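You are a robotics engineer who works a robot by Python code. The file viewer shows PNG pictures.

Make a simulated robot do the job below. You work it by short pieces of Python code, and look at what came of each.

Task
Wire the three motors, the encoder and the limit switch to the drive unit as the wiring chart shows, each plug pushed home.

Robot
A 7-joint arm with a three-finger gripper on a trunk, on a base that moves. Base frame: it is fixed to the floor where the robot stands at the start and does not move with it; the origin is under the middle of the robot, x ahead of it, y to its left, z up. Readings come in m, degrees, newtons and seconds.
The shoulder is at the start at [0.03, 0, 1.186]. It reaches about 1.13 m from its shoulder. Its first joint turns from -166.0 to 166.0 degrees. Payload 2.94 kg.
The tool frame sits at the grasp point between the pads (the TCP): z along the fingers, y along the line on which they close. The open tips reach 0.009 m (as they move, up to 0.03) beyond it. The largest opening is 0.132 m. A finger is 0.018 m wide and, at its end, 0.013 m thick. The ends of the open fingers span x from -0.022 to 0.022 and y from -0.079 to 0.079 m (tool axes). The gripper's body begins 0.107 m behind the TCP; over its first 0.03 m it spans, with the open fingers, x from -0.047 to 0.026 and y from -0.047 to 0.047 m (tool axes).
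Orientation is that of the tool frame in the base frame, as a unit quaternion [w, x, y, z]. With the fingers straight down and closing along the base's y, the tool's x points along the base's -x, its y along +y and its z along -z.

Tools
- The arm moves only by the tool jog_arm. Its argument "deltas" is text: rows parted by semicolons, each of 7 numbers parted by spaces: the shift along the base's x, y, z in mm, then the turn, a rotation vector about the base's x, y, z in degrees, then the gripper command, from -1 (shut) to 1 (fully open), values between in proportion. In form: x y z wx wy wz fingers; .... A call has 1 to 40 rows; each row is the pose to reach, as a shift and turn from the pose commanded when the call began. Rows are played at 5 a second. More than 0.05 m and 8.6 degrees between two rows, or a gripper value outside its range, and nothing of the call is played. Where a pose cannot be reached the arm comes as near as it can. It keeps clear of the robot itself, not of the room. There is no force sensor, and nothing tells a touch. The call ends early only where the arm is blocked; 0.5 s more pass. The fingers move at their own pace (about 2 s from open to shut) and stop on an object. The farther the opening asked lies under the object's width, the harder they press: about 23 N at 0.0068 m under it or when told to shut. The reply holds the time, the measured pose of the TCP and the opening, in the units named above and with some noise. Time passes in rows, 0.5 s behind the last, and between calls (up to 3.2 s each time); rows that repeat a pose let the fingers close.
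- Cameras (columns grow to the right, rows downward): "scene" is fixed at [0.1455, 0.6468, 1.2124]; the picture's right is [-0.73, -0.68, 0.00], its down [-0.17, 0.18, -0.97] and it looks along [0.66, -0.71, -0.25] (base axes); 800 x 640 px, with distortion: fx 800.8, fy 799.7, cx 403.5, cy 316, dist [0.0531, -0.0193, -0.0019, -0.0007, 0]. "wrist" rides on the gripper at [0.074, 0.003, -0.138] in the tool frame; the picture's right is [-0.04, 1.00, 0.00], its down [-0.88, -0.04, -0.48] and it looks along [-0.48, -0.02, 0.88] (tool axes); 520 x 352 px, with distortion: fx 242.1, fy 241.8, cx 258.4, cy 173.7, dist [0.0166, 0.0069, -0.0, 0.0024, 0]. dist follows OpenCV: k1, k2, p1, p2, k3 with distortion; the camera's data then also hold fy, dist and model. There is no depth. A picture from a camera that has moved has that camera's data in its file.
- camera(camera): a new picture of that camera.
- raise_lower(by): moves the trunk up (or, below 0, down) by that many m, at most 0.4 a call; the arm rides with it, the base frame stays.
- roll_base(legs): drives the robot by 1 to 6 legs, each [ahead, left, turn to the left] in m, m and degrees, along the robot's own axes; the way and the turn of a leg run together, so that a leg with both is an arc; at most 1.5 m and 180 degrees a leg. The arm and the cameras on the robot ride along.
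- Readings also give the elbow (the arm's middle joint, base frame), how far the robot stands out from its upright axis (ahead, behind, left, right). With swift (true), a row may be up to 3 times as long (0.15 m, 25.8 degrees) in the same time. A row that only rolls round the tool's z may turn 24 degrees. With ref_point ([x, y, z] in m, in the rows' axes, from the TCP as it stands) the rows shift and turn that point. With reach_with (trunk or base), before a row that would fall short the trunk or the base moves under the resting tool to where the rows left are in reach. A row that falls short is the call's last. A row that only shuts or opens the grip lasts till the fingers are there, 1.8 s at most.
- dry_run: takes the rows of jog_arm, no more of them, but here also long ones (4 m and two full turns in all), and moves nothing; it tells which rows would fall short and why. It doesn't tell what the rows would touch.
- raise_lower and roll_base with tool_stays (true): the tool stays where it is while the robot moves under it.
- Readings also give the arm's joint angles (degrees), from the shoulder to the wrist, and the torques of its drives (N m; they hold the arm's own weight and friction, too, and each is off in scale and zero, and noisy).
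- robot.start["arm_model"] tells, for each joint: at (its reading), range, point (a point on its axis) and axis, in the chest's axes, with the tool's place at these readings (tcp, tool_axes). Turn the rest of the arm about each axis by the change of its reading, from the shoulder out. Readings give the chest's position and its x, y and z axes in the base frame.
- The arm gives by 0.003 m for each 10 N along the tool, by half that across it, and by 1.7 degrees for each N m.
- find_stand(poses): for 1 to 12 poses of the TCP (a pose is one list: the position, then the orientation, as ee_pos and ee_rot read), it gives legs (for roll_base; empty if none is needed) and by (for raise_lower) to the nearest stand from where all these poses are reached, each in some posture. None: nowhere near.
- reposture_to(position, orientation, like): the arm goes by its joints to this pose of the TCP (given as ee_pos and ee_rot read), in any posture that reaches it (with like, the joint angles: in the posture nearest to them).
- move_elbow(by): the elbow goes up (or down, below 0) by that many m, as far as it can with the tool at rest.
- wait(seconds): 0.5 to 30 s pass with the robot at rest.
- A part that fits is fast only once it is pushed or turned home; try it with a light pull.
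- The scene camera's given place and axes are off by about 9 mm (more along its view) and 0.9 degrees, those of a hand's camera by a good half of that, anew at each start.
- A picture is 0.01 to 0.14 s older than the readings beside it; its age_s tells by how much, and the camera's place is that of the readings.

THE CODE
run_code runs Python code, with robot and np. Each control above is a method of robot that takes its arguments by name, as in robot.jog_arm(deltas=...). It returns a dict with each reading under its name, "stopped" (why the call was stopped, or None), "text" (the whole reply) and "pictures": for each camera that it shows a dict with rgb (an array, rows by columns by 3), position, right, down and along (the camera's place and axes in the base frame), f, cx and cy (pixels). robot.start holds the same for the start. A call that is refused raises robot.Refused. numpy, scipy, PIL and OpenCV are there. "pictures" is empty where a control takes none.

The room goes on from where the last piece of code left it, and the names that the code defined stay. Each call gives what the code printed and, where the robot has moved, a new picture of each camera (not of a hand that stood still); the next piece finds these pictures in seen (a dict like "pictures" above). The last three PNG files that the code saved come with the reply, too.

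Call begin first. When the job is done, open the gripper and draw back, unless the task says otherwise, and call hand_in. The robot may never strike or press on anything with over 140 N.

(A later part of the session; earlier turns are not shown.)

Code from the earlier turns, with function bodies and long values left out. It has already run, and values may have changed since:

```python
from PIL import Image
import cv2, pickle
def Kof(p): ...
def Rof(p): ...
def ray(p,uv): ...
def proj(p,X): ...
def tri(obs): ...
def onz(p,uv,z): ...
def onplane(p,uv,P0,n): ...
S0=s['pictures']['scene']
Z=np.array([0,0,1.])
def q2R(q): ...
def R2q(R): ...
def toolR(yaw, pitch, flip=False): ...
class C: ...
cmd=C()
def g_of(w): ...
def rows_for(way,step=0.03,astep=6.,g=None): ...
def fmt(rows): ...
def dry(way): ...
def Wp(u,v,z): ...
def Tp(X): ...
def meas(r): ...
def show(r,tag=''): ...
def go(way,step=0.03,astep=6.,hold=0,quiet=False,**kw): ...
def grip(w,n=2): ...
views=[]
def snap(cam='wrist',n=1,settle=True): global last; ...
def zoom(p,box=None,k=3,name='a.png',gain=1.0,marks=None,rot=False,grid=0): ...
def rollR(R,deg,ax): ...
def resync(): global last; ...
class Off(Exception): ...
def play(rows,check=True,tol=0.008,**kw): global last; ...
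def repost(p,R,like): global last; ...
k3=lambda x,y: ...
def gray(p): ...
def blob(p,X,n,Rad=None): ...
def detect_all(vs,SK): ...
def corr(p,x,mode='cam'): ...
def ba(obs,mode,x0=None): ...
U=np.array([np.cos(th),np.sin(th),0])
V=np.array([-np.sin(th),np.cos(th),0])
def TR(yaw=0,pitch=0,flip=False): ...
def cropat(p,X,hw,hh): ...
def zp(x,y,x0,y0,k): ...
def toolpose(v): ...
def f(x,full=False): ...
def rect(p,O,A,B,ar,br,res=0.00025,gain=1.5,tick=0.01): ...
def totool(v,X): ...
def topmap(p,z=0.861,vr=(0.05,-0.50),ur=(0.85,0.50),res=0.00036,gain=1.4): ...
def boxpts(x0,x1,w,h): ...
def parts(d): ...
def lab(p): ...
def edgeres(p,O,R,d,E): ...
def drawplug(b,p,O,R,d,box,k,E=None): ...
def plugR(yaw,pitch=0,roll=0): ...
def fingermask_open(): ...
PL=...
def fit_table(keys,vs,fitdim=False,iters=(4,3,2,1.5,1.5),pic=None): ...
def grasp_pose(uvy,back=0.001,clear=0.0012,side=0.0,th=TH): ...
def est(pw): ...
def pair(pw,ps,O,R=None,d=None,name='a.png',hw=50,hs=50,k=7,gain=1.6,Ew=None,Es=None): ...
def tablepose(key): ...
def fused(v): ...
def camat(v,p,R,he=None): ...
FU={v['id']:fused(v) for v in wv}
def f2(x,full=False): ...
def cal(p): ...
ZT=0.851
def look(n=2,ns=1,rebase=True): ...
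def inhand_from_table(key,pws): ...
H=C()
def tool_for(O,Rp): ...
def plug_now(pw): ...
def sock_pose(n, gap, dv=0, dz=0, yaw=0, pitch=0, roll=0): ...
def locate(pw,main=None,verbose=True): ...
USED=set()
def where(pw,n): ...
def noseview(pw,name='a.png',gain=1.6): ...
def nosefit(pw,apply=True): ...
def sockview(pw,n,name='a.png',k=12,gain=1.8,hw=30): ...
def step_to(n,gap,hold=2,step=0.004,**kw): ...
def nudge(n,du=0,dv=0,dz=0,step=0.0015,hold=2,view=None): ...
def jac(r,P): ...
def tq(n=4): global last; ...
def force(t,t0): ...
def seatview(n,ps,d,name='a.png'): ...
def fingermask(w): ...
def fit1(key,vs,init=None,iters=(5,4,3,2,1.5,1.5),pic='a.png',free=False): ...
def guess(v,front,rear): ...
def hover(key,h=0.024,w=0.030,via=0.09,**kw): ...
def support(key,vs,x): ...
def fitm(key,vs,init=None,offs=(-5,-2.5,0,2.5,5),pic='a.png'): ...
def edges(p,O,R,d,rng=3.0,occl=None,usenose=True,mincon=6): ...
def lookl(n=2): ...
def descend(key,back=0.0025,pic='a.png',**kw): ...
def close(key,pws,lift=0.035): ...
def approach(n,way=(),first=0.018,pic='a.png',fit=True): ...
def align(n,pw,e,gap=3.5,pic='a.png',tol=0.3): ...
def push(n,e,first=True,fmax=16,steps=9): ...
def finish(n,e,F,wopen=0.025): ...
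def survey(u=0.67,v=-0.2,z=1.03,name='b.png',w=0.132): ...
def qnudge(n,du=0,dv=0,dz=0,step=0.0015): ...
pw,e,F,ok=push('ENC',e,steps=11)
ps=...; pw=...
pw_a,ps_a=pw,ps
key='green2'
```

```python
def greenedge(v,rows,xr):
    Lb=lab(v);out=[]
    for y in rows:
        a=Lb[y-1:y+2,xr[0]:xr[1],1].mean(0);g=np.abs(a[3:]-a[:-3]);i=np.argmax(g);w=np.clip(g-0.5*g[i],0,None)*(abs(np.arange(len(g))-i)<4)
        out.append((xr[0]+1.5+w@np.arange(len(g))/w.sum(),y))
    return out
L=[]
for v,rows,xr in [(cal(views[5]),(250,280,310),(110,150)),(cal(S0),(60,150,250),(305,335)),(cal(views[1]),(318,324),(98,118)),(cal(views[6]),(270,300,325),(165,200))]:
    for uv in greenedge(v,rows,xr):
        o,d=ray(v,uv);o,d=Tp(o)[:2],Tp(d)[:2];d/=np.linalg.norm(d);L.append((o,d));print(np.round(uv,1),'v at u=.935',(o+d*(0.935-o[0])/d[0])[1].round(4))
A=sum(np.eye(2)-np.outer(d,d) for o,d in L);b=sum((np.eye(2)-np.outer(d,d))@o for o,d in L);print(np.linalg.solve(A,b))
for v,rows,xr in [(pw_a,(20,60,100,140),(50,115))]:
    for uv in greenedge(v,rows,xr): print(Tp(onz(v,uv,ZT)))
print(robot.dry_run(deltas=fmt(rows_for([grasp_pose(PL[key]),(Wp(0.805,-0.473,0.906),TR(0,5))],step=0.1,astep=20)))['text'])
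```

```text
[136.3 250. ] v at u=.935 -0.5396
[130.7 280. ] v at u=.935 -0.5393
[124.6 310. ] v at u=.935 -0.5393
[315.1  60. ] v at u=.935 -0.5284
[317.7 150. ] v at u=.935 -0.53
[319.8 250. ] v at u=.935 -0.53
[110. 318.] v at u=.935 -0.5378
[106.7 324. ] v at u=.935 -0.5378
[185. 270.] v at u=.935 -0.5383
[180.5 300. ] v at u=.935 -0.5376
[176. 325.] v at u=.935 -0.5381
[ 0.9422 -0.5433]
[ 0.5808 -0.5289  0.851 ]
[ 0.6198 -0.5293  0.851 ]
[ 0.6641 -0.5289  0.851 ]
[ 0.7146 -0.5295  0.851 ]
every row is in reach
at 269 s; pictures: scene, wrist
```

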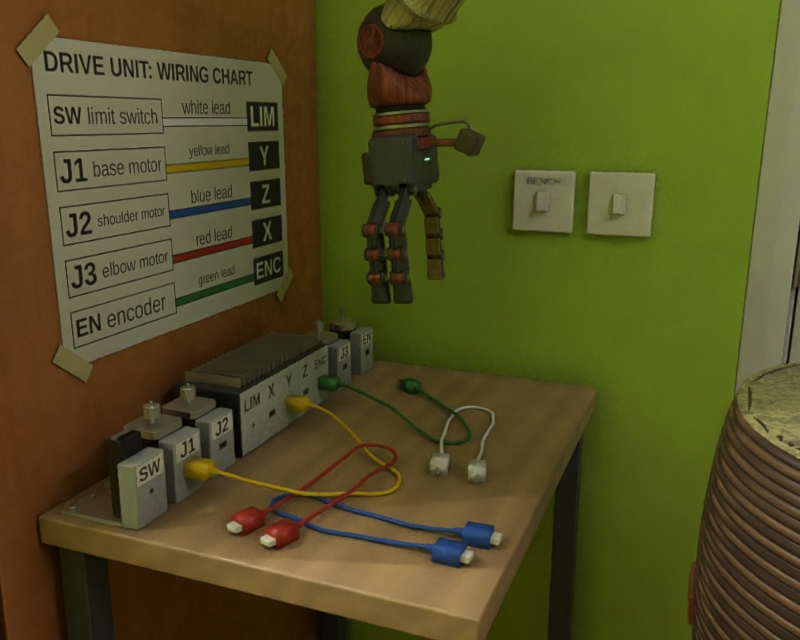

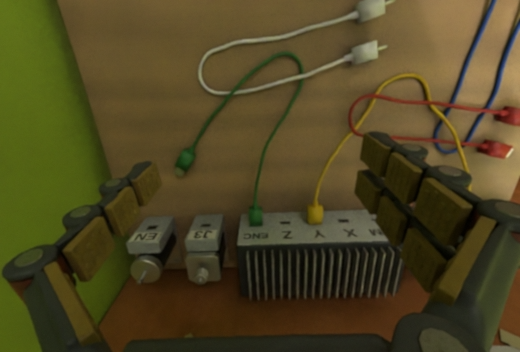

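```python
grip(0.03,n=3)
pw=hover(key,back=0.002,w=0.03);fitm(key,[pw,pw_a,ps_a],offs=(-1,0,1),pic='b.png')
pws=descend(key,back=0.002)
```

```text
grip t 271.1 T [ 0.7015 -0.32    1.0222] err mm [ 0.1 -0.5  1.7] rot err [ 0.25  0.02 -0.47] w 0.0299 q [19.1, 14.5, 24.9, 94.5, -2.1, 51.3, -18.3] stop None
TCP [ 0.7317 -0.4111  0.9084] -cmd [-0.1 -0.9  1.6] rot [ 0.23 -0.31 -0.1 ] w 0.0299
[np.float64(47.0), np.float64(47.0), np.float64(47.0)]
green2 [  0.7538  -0.4261 -35.257   -0.      -0.       0.    ] rms 0.19 [51, 32, 26]
TCP [ 0.7306 -0.4097  0.8819] -cmd [-1.5  1.2 -1.4] w 0.0299 ['EN']
green2 [  0.7523  -0.4252 -35.0526   0.       0.       0.    ] rms 0.14 [61]
grasp error (tool mm) [-0.3 -0.1 -0.9]
TCP [ 0.7309 -0.4092  0.8833] -cmd [0.1 0.6 0.5] w 0.0299 ['EN']
green2 [  0.7519  -0.4248 -35.1479   0.       0.       0.    ] rms 0.10 [54]
grasp error (tool mm) [-0.3 -0.5  0.6]
green2 [  0.7519  -0.4248 -35.0898   0.       0.       0.    ] rms 0.11 [55]
at 278 s; pictures: scene, wrist, b.png, a.png
```

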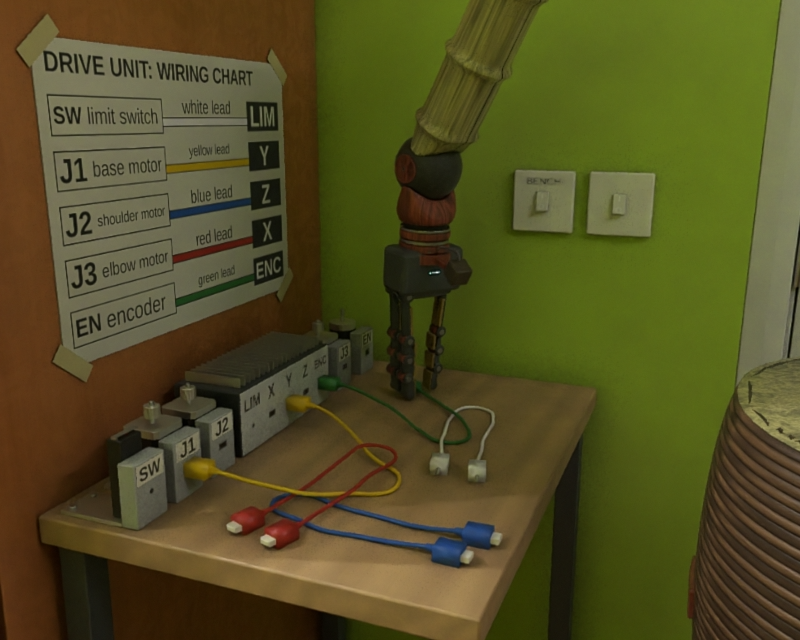

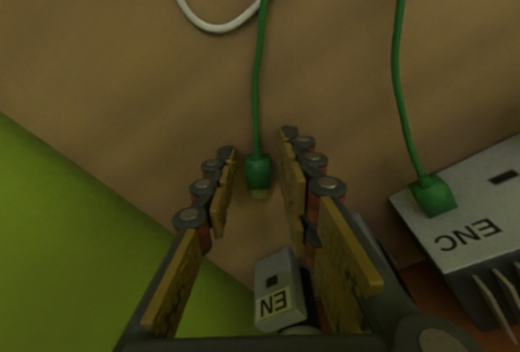

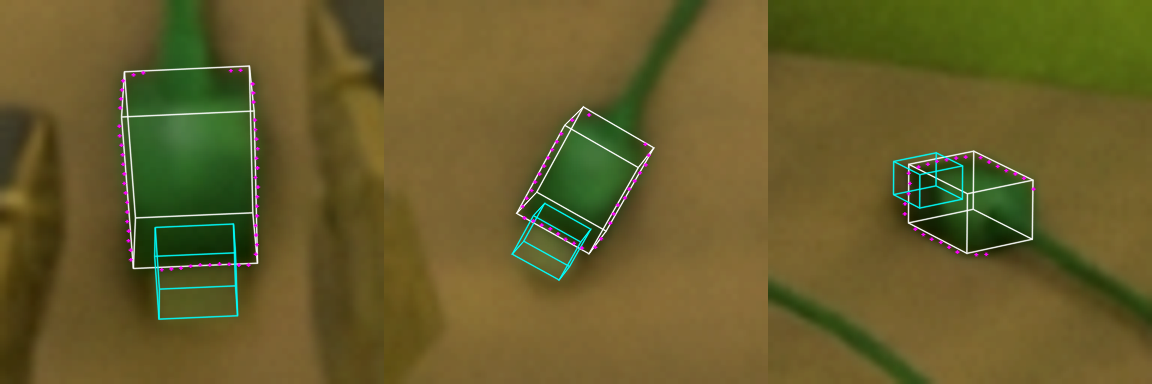

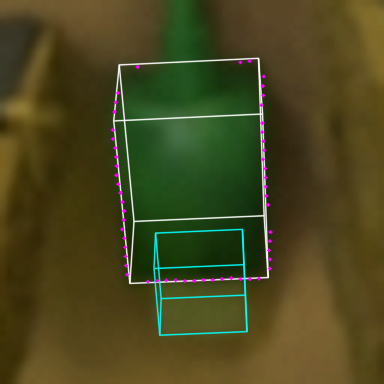

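```python
for q in pws: print('fused',Tp(fused(views[q['id']])[0]),'located',Tp(q['tool'][0]))
close(key,pws,lift=0.028)
q=[v for v in views if v['cam']=='wrist'][-1];print('fused',Tp(fused(q)[0]),'located',Tp(FU[q['id']][0]))
H.O=H.O+H.R@np.array([0.0004,-0.00015,0])
pw,e=approach('EN',[tool_for(Wp(0.775,-0.445,0.888),plugR(-10))],fit=False)
nosefit(pw,False)
```

```text
fused [ 0.7308 -0.409   0.883 ] located [ 0.7309 -0.4092  0.8833]
grip t 280.0 T [ 0.7306 -0.4097  0.8845] err mm [-0.3 -0.5  1.2] rot err [-0.03  0.13 -0.02] w 0.018 q [26.5, 26.4, 31.2, 88.7, -2.1, 28.7, 10.0] stop None
TCP [ 0.7306 -0.4096  0.8836] -cmd [-0.3 -0.4  0.2] w 0.018 ['EN']
[[-23.932   -0.322   27.4871]
 [-23.9426   0.1491  27.6934]]
in hand [-23.9373  -0.4     27.5902] pitch 4.839844587733259
fused [ 0.7305 -0.4093  0.8832] located [ 0.7306 -0.4096  0.8836]
locate [('J3', [0.14, 0.1]), ('Z', [-0.06, -0.05])] shift [0.25 0.45 0.16]
nose tip - EN: du -17.44 dv -0.89 dz 0.09 mm; yaw 0.26 pitch -0.05 roll 0.09
locate [('J3', [0.05, -0.06]), ('Z', [0.02, 0.05])] shift [-0.11  0.41  0.16]
nose tip - EN: du -8.34 dv 0.23 dz -0.22 mm; yaw -0.19 pitch 0.13 roll 0.23
locate [('J3', [0.05, 0.11]), ('Z', [0.01, -0.03])] shift [0.3  0.33 0.42]
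lag [ 0.49 -0.38 -0.06] torques [0.16, -33.1, -25.73, -11.49, 0.06, -0.19, 0.17]
nose tip - EN: du -3.97 dv 0.41 dz 0.49 mm; yaw -0.27 pitch 0.08 roll 0.18
locate [('J3', [0.02, -0.03]), ('Z', [-0.08, -0.03])] shift [-0.11 -0.38 -0.65]
lag [-0.36  0.07 -0.49] torques [0.58, -33.17, -25.71, -11.56, 0.13, -0.25, 0.16]
nose tip - EN: du -3.43 dv 0.06 dz 0.87 mm; yaw -0.23 pitch 0.12 roll 0.19
locate [('J3', [0.02, -0.03])] shift [-0.16  0.15 -0.06]
lag [0.58 0.34 0.42] torques [0.01, -33.35, -25.58, -11.58, 0.09, -0.23, 0.13]
nose tip - EN: du -3.81 dv -0.27 dz -0.02 mm; yaw -0.27 pitch 0.13 roll 0.17
locate [('J3', [0.03, -0.03])] shift [-0.17  0.19 -0.05]
lag [0.21 0.33 0.42] torques [0.22, -32.94, -25.45, -11.49, 0.15, -0.17, 0.17]
nose tip - EN: du -3.82 dv -0.23 dz -0.02 mm; yaw -0.27 pitch 0.13 roll 0.17
nose: y centre 0.46 width 12.02 (con 2 1); tip 11.03 (model 11.00, con 6); body edge 1.97 (con 3)
at 291 s; pictures: scene, wrist, b.png, a.png
```

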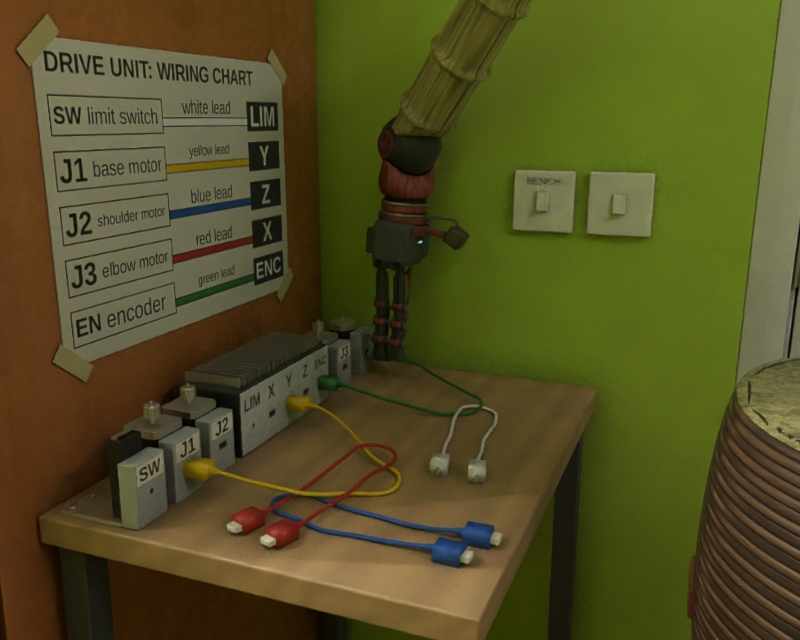

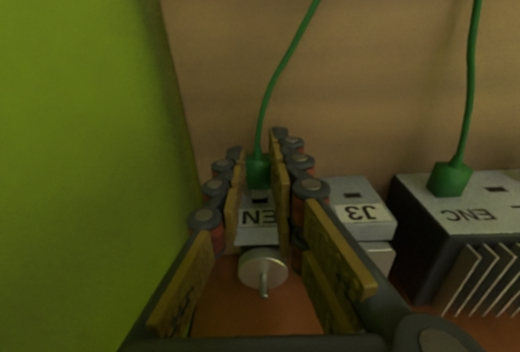

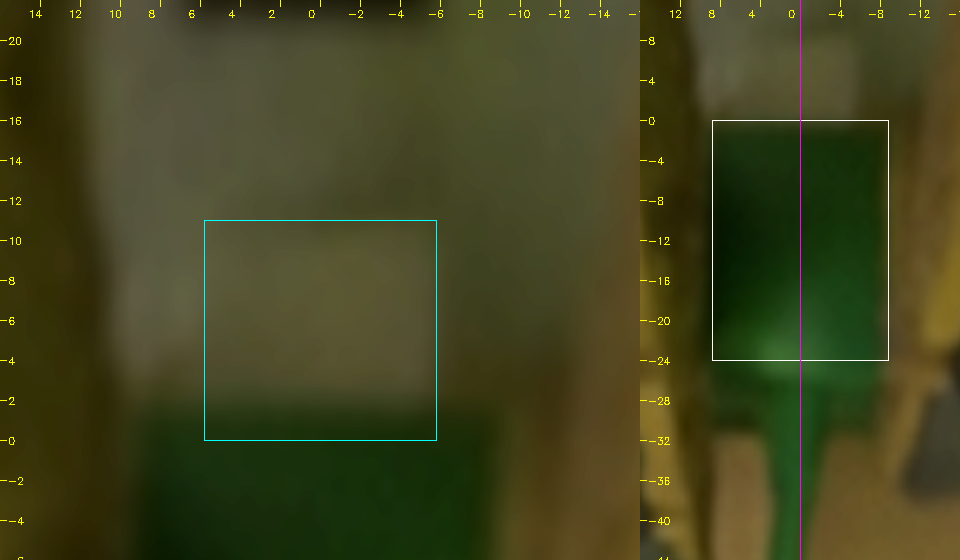

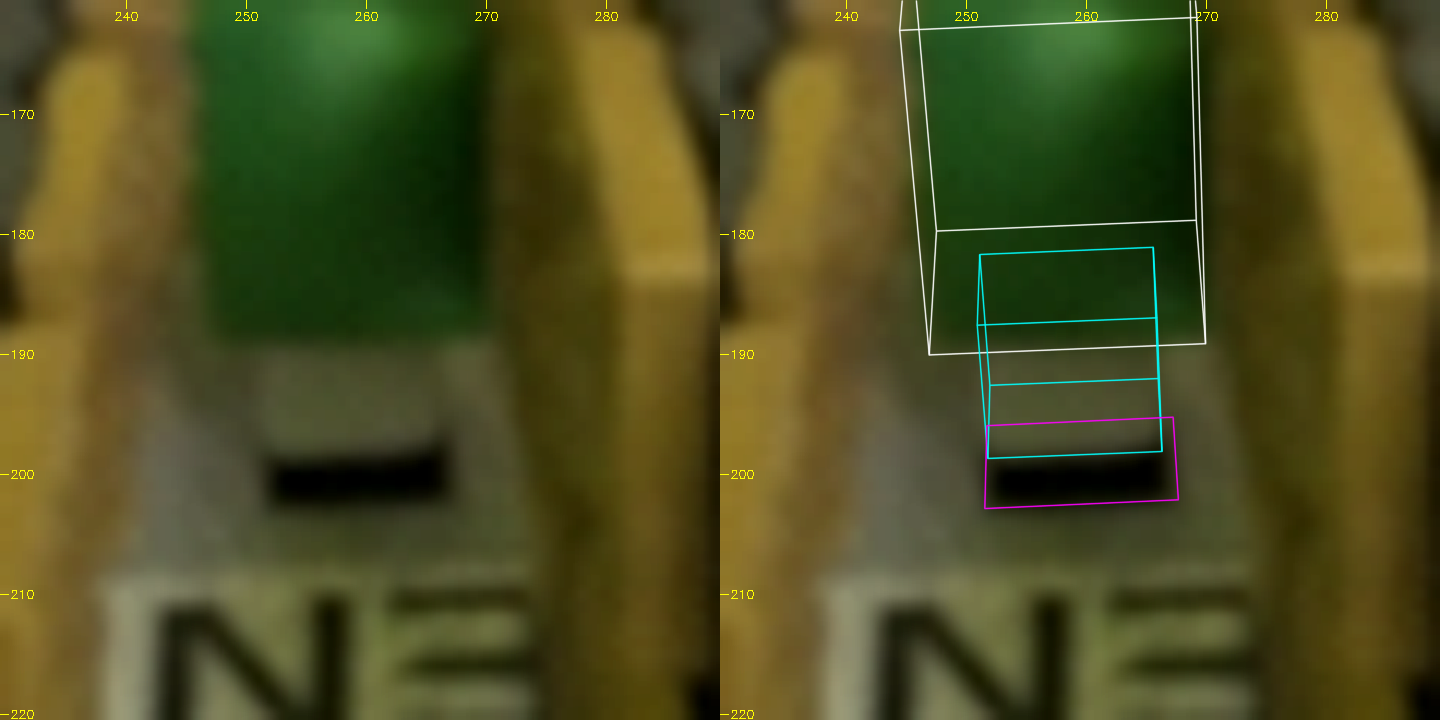

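```python
H.T0=tq(3)
pw,e,F=qnudge('EN',2.3,0.05,0.2)
pw,e,F,ok=push('EN',e,first=False,steps=11);sockview(pw,'EN')
```

```text
move   2.3  0.1  0.2 | depth -0.71 dv 0.44 dz 0.37 | F [ 0.  -0.5 -0.6] ['J3']
move   2.5  0.0  0.0 | depth 0.78 dv 0.08 dz 0.86 | F [-2.3 -1.9  0.6] ['J3']
move   2.5  0.0  0.0 | depth 1.70 dv -0.25 dz 1.44 | F [-4.  -2.   0.9] ['J3']
move   2.5 -0.5  0.0 | depth 4.55 dv -0.21 dz 1.36 | F [-5.1 -0.3  0.5] ['J3']
move   2.5  0.0  0.0 | depth 6.29 dv 0.06 dz 0.67 | F [-8.5 -0.7  1.2] ['J3']
move   2.5  0.0  0.0 | depth 8.99 dv 0.20 dz 0.68 | F [-7.9 -1.4  0.9] ['J3']
move   2.5  0.0  0.0 | depth 10.60 dv 0.21 dz 0.60 | F [-8.  -0.9  1. ] ['J3']
move   2.5  0.0  0.0 | depth 10.83 dv 0.28 dz 0.48 | F [-12.7  -1.7   2.3] ['J3']
move   2.5 -0.4  0.0 | depth 10.98 dv 0.09 dz 0.37 | F [-19.5   0.3   3.6] ['J3']
home
at 314 s; pictures: scene, wrist, a.png
```

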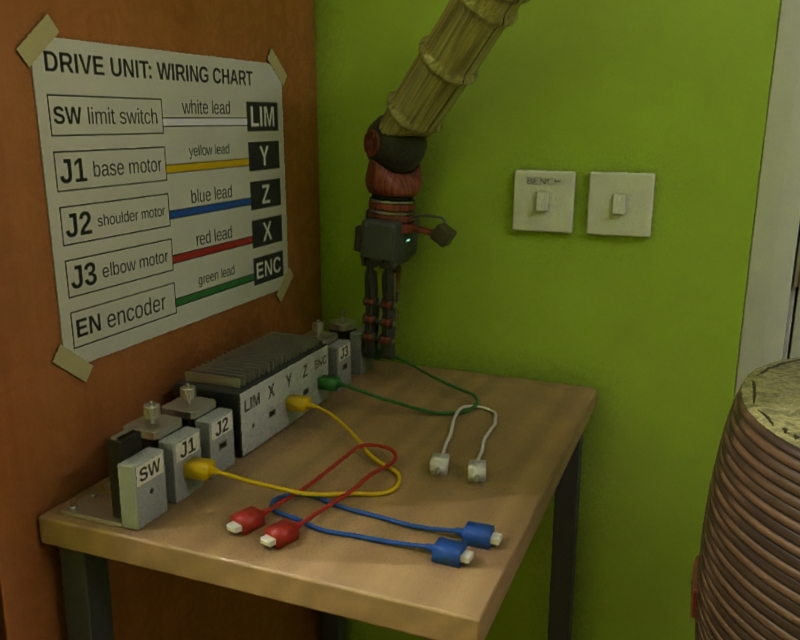

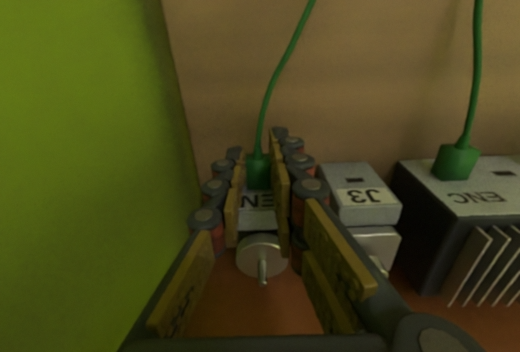

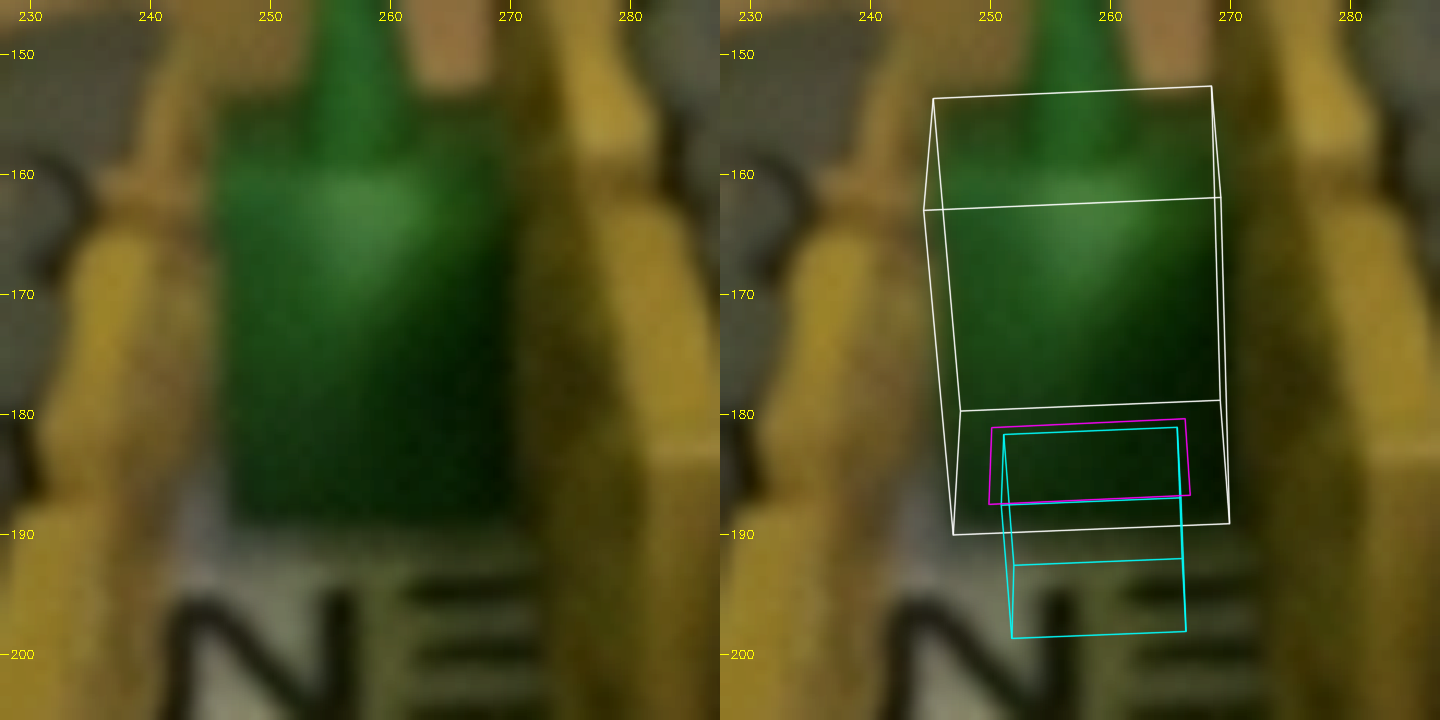

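```python
if finish('EN',e,F):
    go([(Wp(0.73,-0.36,1.0),TR(0,0))],quiet=True)
    pw,ps=survey(0.68,-0.32,1.02);seatview('EN',ps,H.d)
```

```text
move  -8.7  0.0  0.0 | depth 10.48 dv -0.23 dz 0.68 | F [-0.1  1.5 -1.5] ['J3']
move  -1.6  0.4  0.1 | depth 10.00 dv -0.45 dz 1.40 | F [ 3.6  1.  -2. ] ['J3']
pull test: came back by 0.97 mm at 3.6 N
move   6.0  0.0  0.0 | depth 10.39 dv -0.23 dz 0.85 | F [-9.7  0.   1.5] ['J3']
move  -3.7  0.0  0.0 | depth 10.36 dv -0.32 dz 1.06 | F [-2.6  0.4 -0.9] ['J3']
NOT held
at 324 s; pictures: scene, wrist
```

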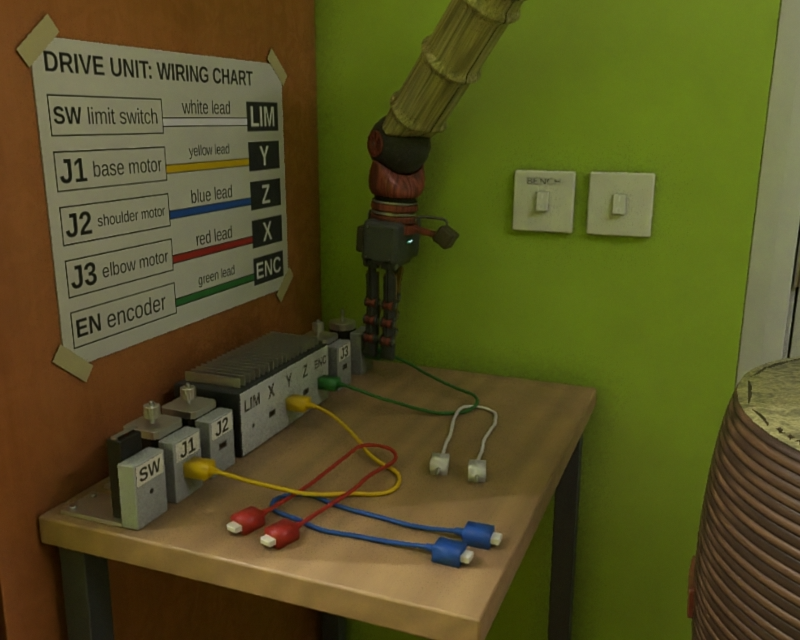

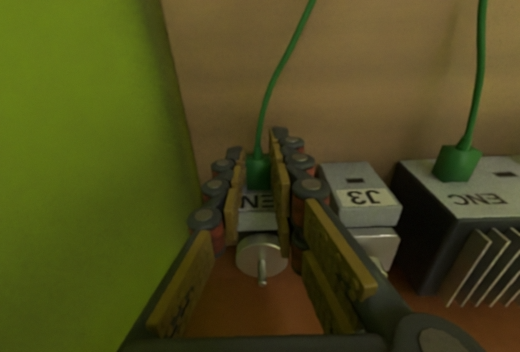

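```python
wv=[v for v in views if v['cam']=='wrist'][-5:]
def shift(a,b,box):
    x0,y0,x1,y1=box;A=gray(a)[y0:y1,x0:x1];B=gray(b)[y0:y1,x0:x1]
    M=np.eye(2,3,dtype=np.float32);_,M=cv2.findTransformECC(A,B,M,cv2.MOTION_TRANSLATION,(3,100,1e-5),None,1);return M[:,2]
for v in wv[1:]: print(v['id'],shift(wv[0],v,(243,192,274,213)))
```

```text
122 [0.024  0.5245]
123 [-0.0273  0.6903]
124 [-0.0623  0.4159]
125 [-0.049   0.6023]
at 324 s; pictures: none, as the robot has not moved
```

```python
def release(n,wopen=0.025):
    grip(wopen,n=4)
    go([(cmd.p-U*0.002,cmd.R),(cmd.p-U*0.004+Z*0.03,cmd.R,None,0.01),(cmd.p-U*0.04+Z*0.07,cmd.R)],quiet=True)
    USED.add(n);return True
release('EN')
go([(Wp(0.73,-0.36,1.0),TR(0,0))],quiet=True)
pw,ps=survey(0.68,-0.32,1.02);seatview('EN',ps,H.d)
```

```text
grip t 325.6 T [ 0.8061 -0.4734  0.9084] err mm [ 0.9 -0.3  1.7] rot err [ 0.1   0.03 -0.09] w 0.0246 q [29.7, 36.8, 24.4, 73.5, 3.8, 40.9, -33.2] stop None
TCP [ 0.6809 -0.3198  1.0197] -cmd [ 0.9  0.2 -0.3] rot [ 0.   -0.1  -0.14] w 0.132
at 331 s; pictures: scene, wrist, b.png, a.png
```

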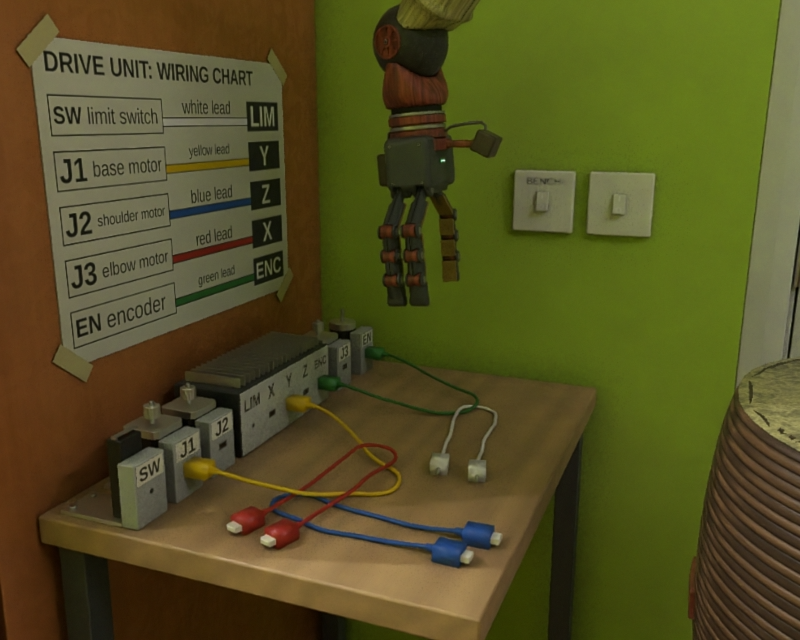

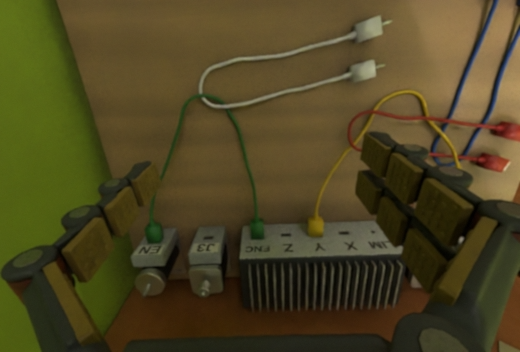

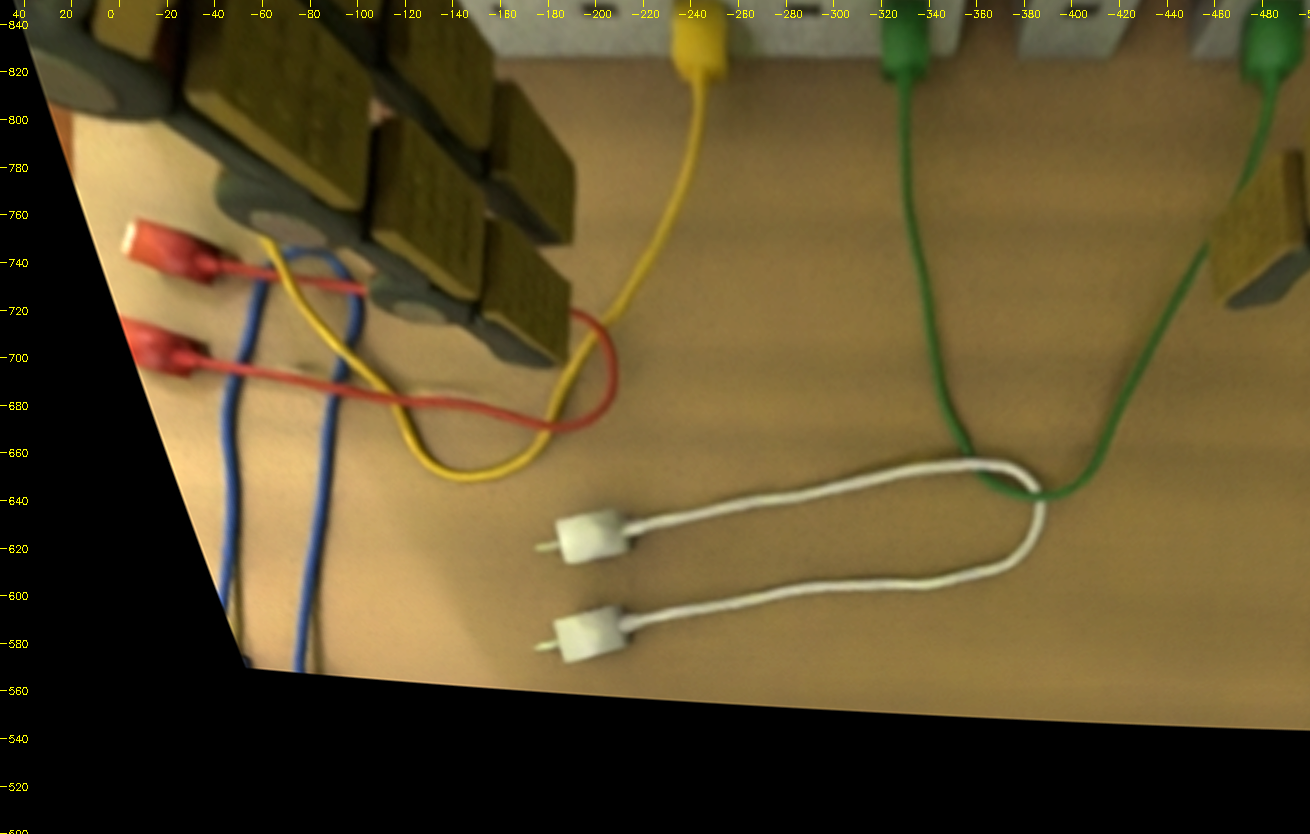

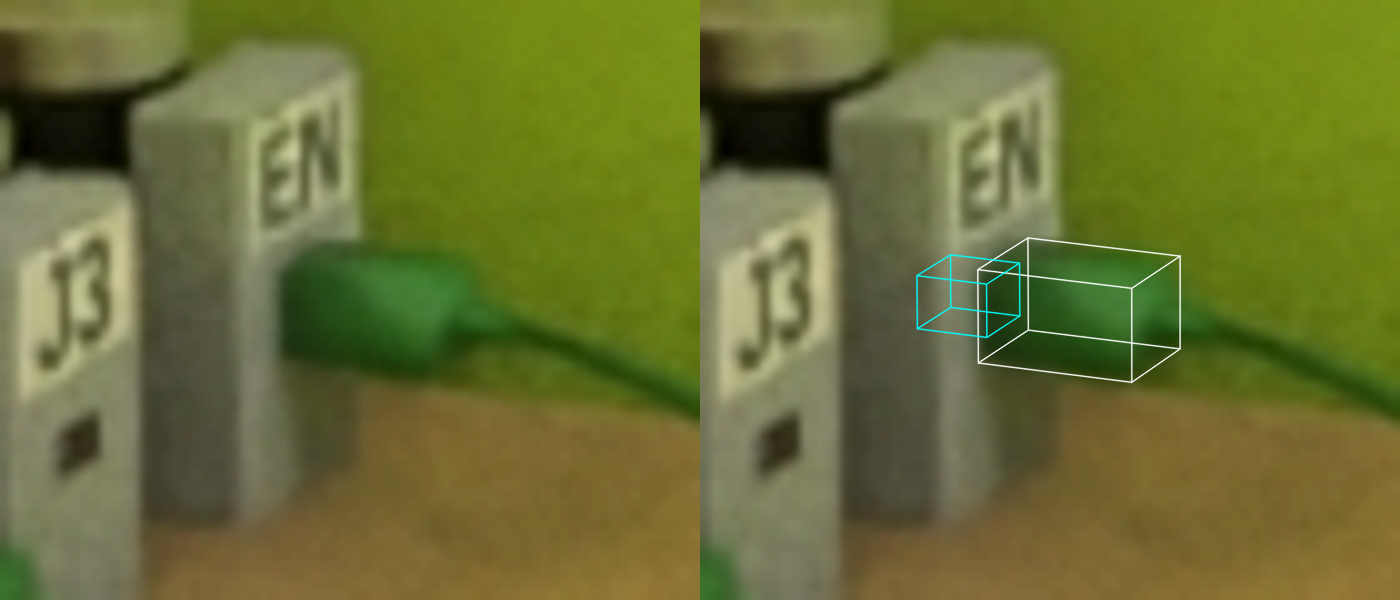

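```python
pw_a,ps_a=pw,ps
key='white1';fitm(key,[pw,ps],guess(pw,(375,68),(351,73)),offs=(-2,0,2),pic=None)
grip(0.03,n=3)
pw=hover(key,back=0.001,w=0.028);fitm(key,[pw,pw_a,ps_a],offs=(-1,0,1),pic='b.png')
```

```text
[np.float64(35.3), np.float64(35.3), np.float64(35.3)]
white1 [  0.6225  -0.1867 103.8668  -0.      -0.       0.    ] rms 0.20 [37, 22]
grip t 333.8 T [ 0.6822 -0.3205  1.0202] err mm [ 1.2 -0.7  0.5] rot err [0.13 0.26 0.03] w 0.0305 q [19.7, 12.3, 26.9, 96.4, -2.6, 49.9, -18.6] stop None
TCP [ 0.6281 -0.2118  0.9079] -cmd [-0.5 -0.4  1.1] rot [-0.09 -0.17 -0.23] w 0.0282
[np.float64(59.8), np.float64(59.8), np.float64(59.8)]
white1 [  0.6226  -0.1867 103.3688  -0.      -0.       0.    ] rms 0.18 [33, 37, 22]
at 340 s; pictures: scene, wrist, b.png
```

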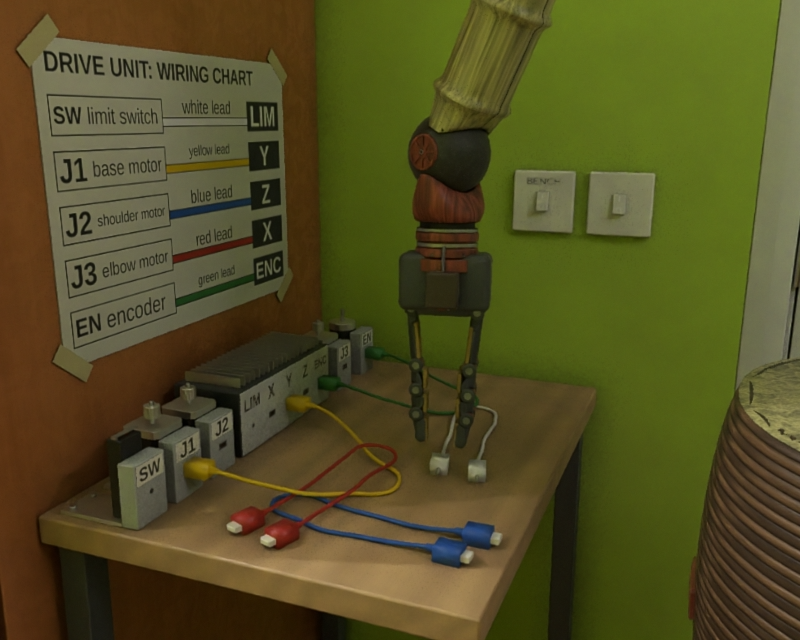

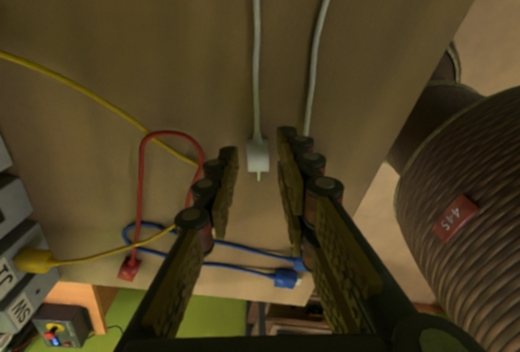

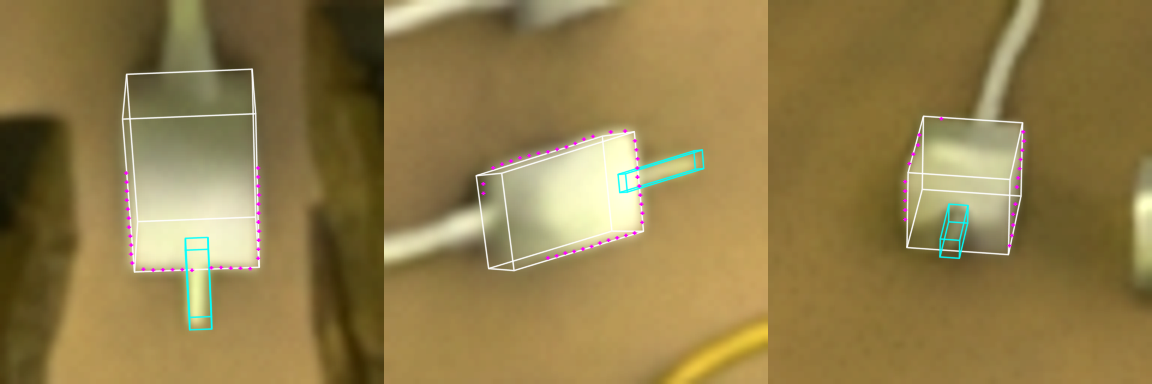

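```python
go([(grasp_pose(PL[key],back=-0.006)[0]+Z*0.022,cmd.R)],quiet=True)
pws=descend(key,back=-0.006,pic=None);close(key,pws,lift=0.03)
def P_(u,v,h,yaw,pitch=0): return tool_for(Wp(u,v,ZT+0.007+h),plugR(yaw,pitch))
way=[P_(0.655,-0.20,0.06,85),P_(0.71,-0.25,0.11,60),P_(0.735,-0.31,0.16,40),P_(0.735,-0.35,0.20,25)]
print(dry(way+[P_(0.72,-0.36,0.46,20)]))
go(way,step=0.015,hold=3);H.T0=tq(3)
ps=snap('scene');zoom(ps,(300,200,620,520),3,'a.png',1.5);
```

```text
TCP [ 0.6268 -0.2046  0.8823] -cmd [-0.1  0.1 -1. ] w 0.0282 ['SW']
white1 [  0.6231  -0.187  102.9033  -0.      -0.       0.    ] rms 0.07 [32]
grasp error (tool mm) [ 0.4 -0.6 -0.5]
white1 [  0.6231  -0.187  102.8995  -0.      -0.       0.    ] rms 0.07 [32]
grip t 344.4 T [ 0.6288 -0.2051  0.883 ] err mm [ 2.  -0.5  0.7] rot err [ 0.07 -0.09 -0.1 ] w 0.018 q [12.1, 11.0, 40.5, 105.7, 11.4, 25.5, -126.9] stop None
TCP [ 0.6269 -0.2048  0.8818] -cmd [ 0.1 -0.3 -0.5] w 0.018 ['SW']
[[-15.6246  -0.6146  25.8947]
 [-15.9367  -0.6382  25.3972]]
in hand [-15.7806  -0.4     25.6459] pitch 5.381056102535481
every row is in reach
 t 351.4 T [ 0.7188 -0.357   1.0838] err mm [0.4 0.3 1.7] rot err [ 0.04  0.13 -0.08] w 0.018 q [24.8, 9.3, 24.1, 94.4, 5.5, 48.7, -54.1] stop None
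at 353 s; pictures: scene, wrist, a.png
```

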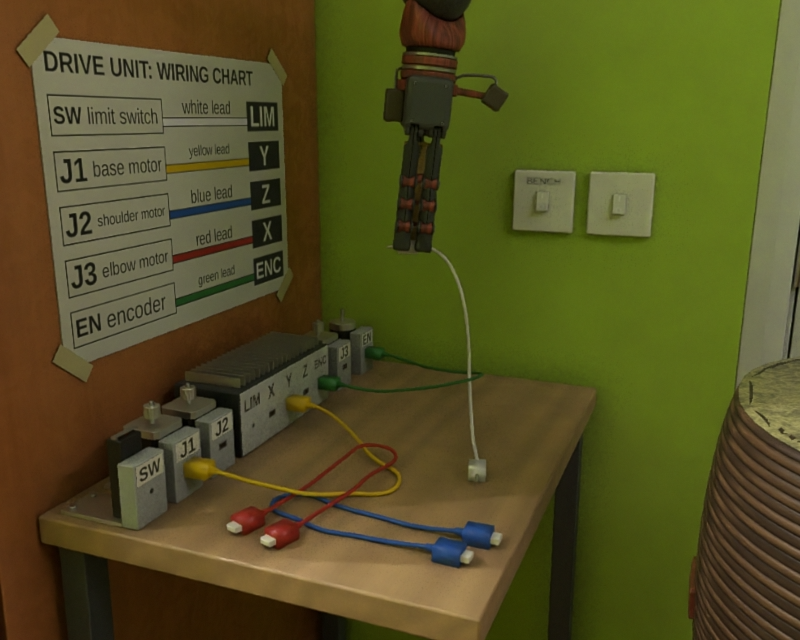

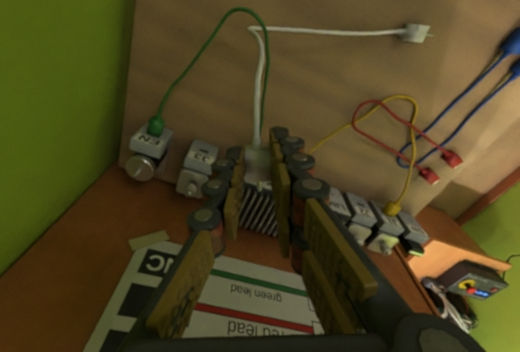

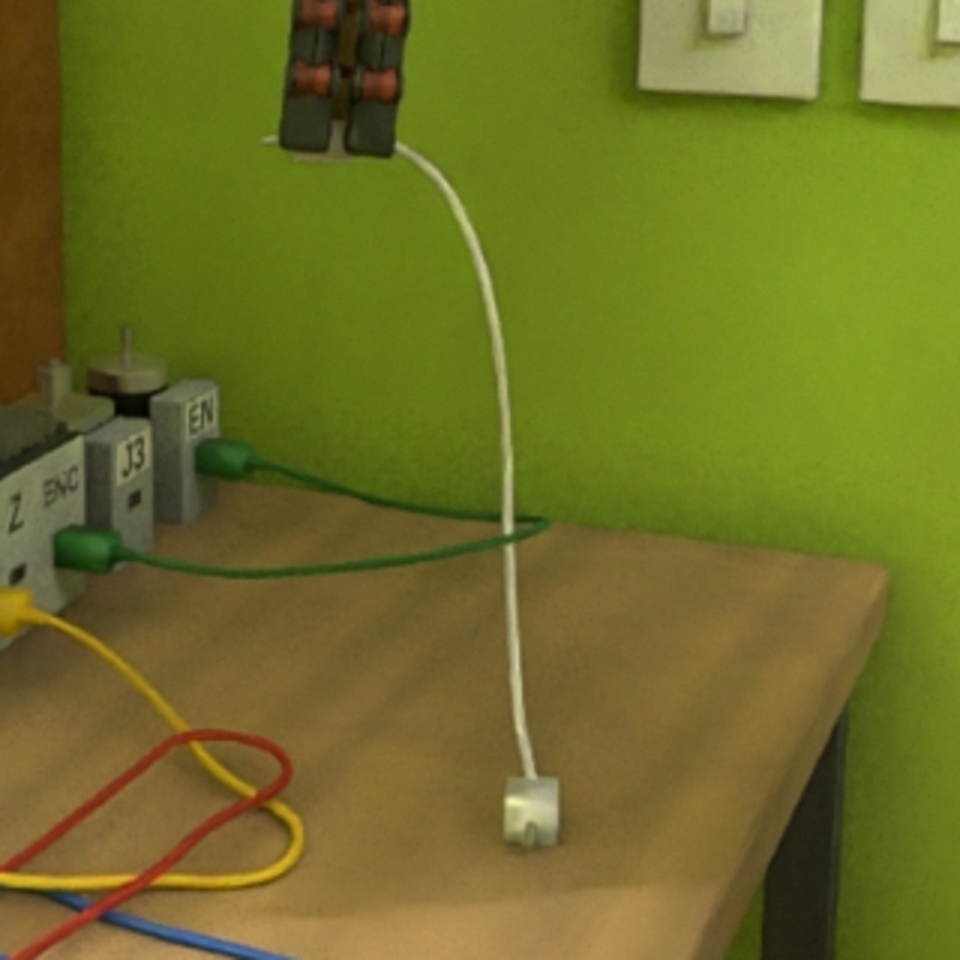

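```python
T=[]
for h in (0.27,0.33,0.385):
    go([P_(0.74,-0.36,h,15)],step=0.008,hold=3,quiet=True);t=tq(2);print(h,t)
    ps=snap('scene',settle=False);T.append(zoom(ps,(340,60,560,500),2,None,1.5))
Image.fromarray(np.hstack(T)).save('a.png')
```

```text
0.27 [  0.275 -22.945 -23.46  -13.55    0.185  -0.195   0.215]
0.33 [  0.26  -22.18  -23.16  -14.04    0.155  -0.205   0.185]
0.385 [  0.245 -21.605 -22.915 -14.56    0.155  -0.215   0.14 ]
at 363 s; pictures: scene, wrist, a.png
```

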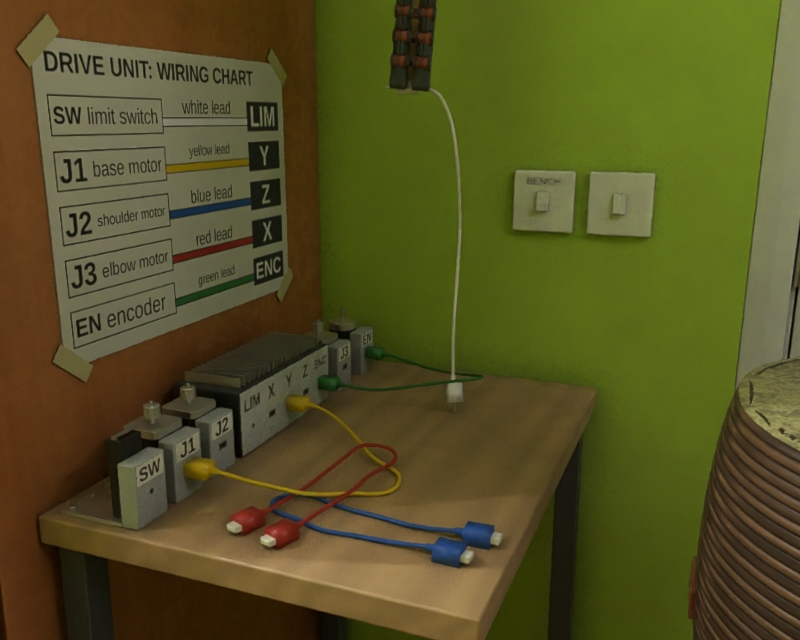

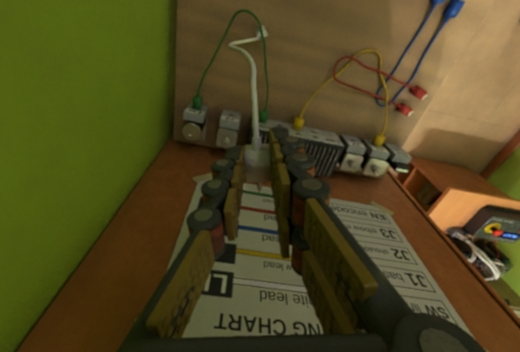

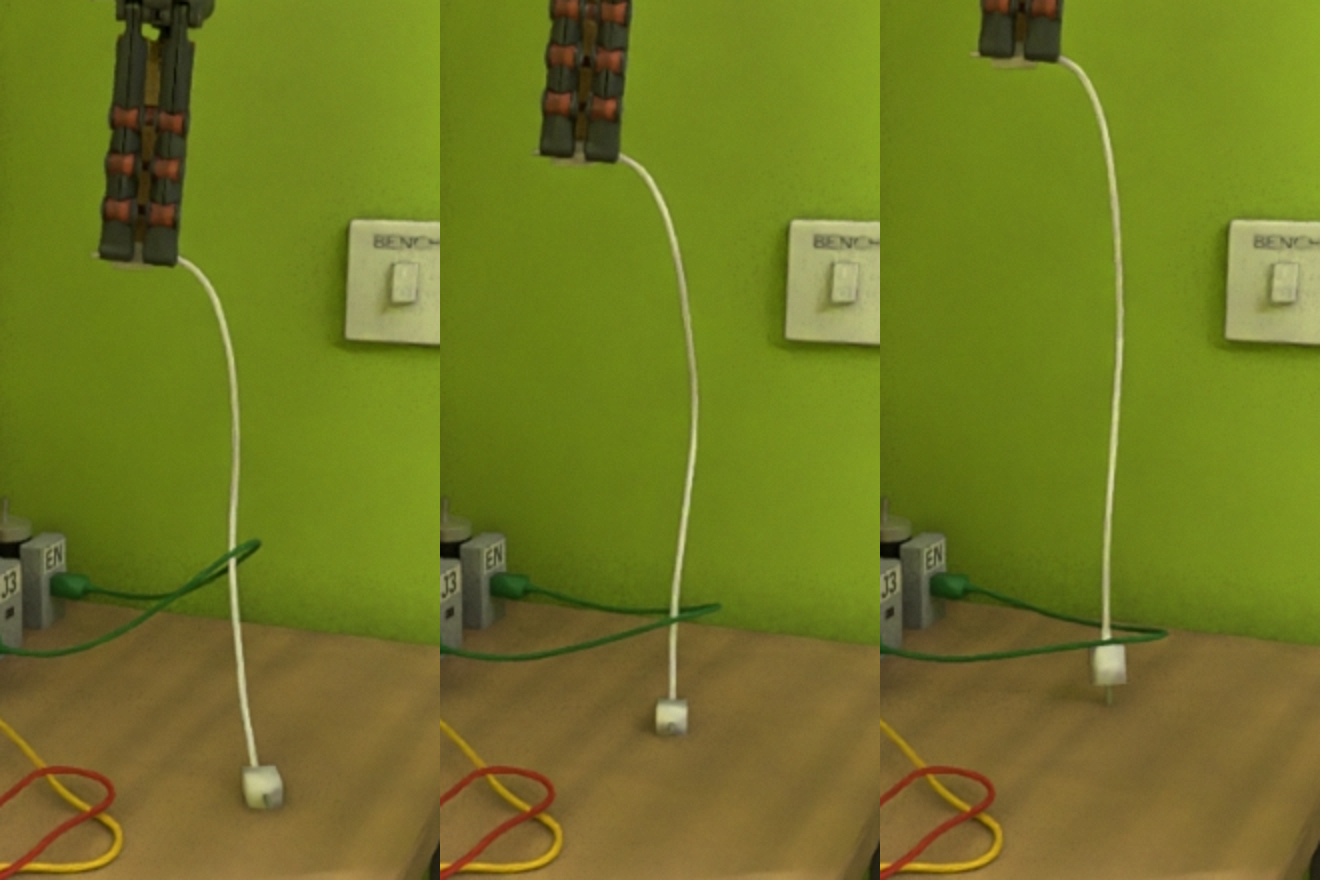

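```python
T=[]
for u,v,h in ((0.745,-0.388,0.39),(0.745,-0.388,0.44),(0.745,-0.388,0.50)):
    go([P_(u,v,h,15)],step=0.006,hold=4,quiet=True);t=tq(2);print(h,t)
    ps=snap('scene',settle=False);T.append(zoom(ps,(340,160,560,450),2,None,1.5))
Image.fromarray(np.hstack(T)).save('a.png')
```

```text
0.39 [  0.13  -23.2   -23.32  -14.56    0.18   -0.22    0.155]
0.44 [  0.44  -22.855 -23.15  -14.515   0.215  -0.17    0.18 ]
0.5 [  0.06  -23.325 -22.555 -14.75    0.205  -0.175   0.185]
at 374 s; pictures: scene, wrist, a.png
```

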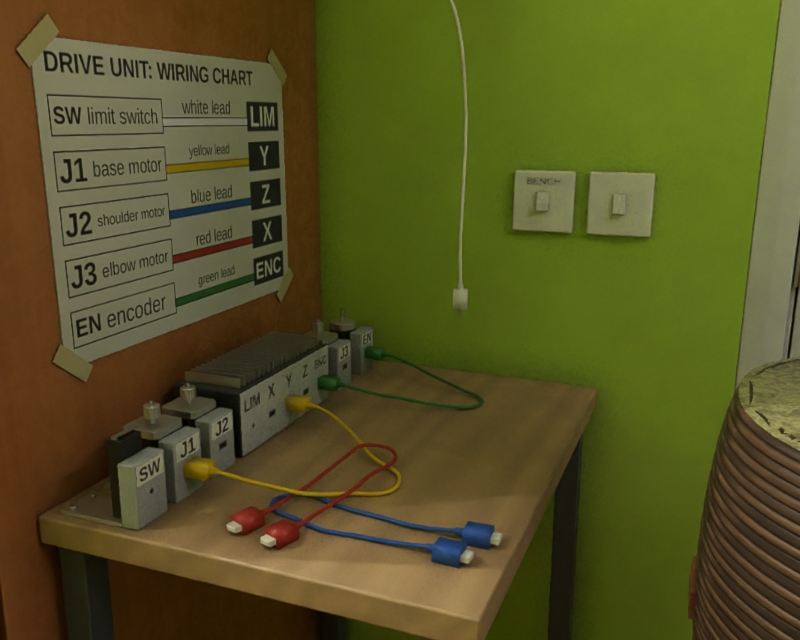

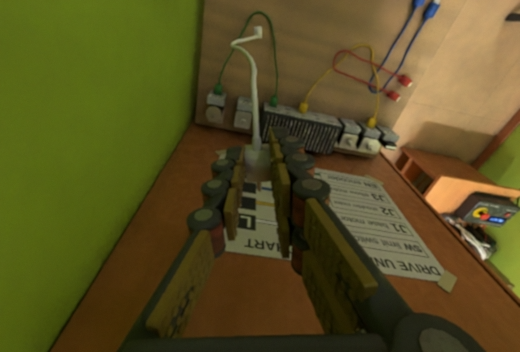

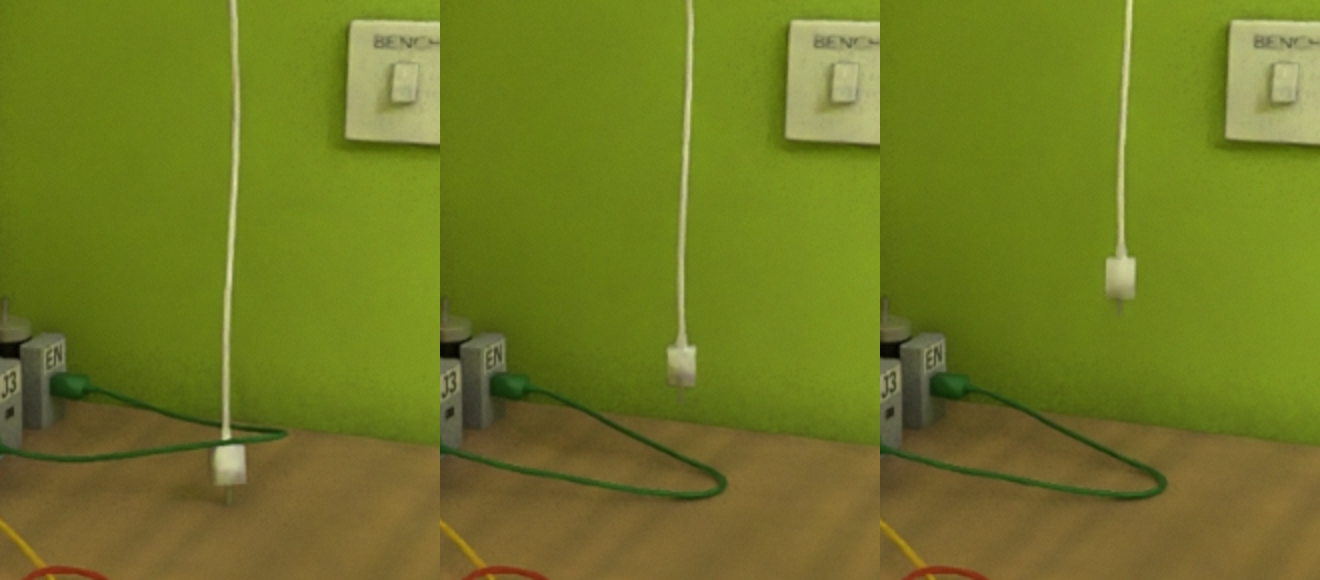

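```python
go([P_(0.68,-0.28,0.46,15),P_(0.635,-0.215,0.43,15)],step=0.008,hold=4,quiet=True);last=robot.wait(seconds=4)
T=[]
for u,v,h,y in ((0.635,-0.215,0.388,15),(0.637,-0.27,0.36,15),(0.64,-0.34,0.31,15),(0.64,-0.385,0.24,20)):
    go([P_(u,v,h,y)],step=0.006,hold=3,quiet=True)
    ps=snap('scene');T.append(zoom(ps,(400,200,600,520),2,None,1.5))
Image.fromarray(np.hstack(T)).save('a.png')
```

```text
at 400 s; pictures: scene, wrist, a.png
```

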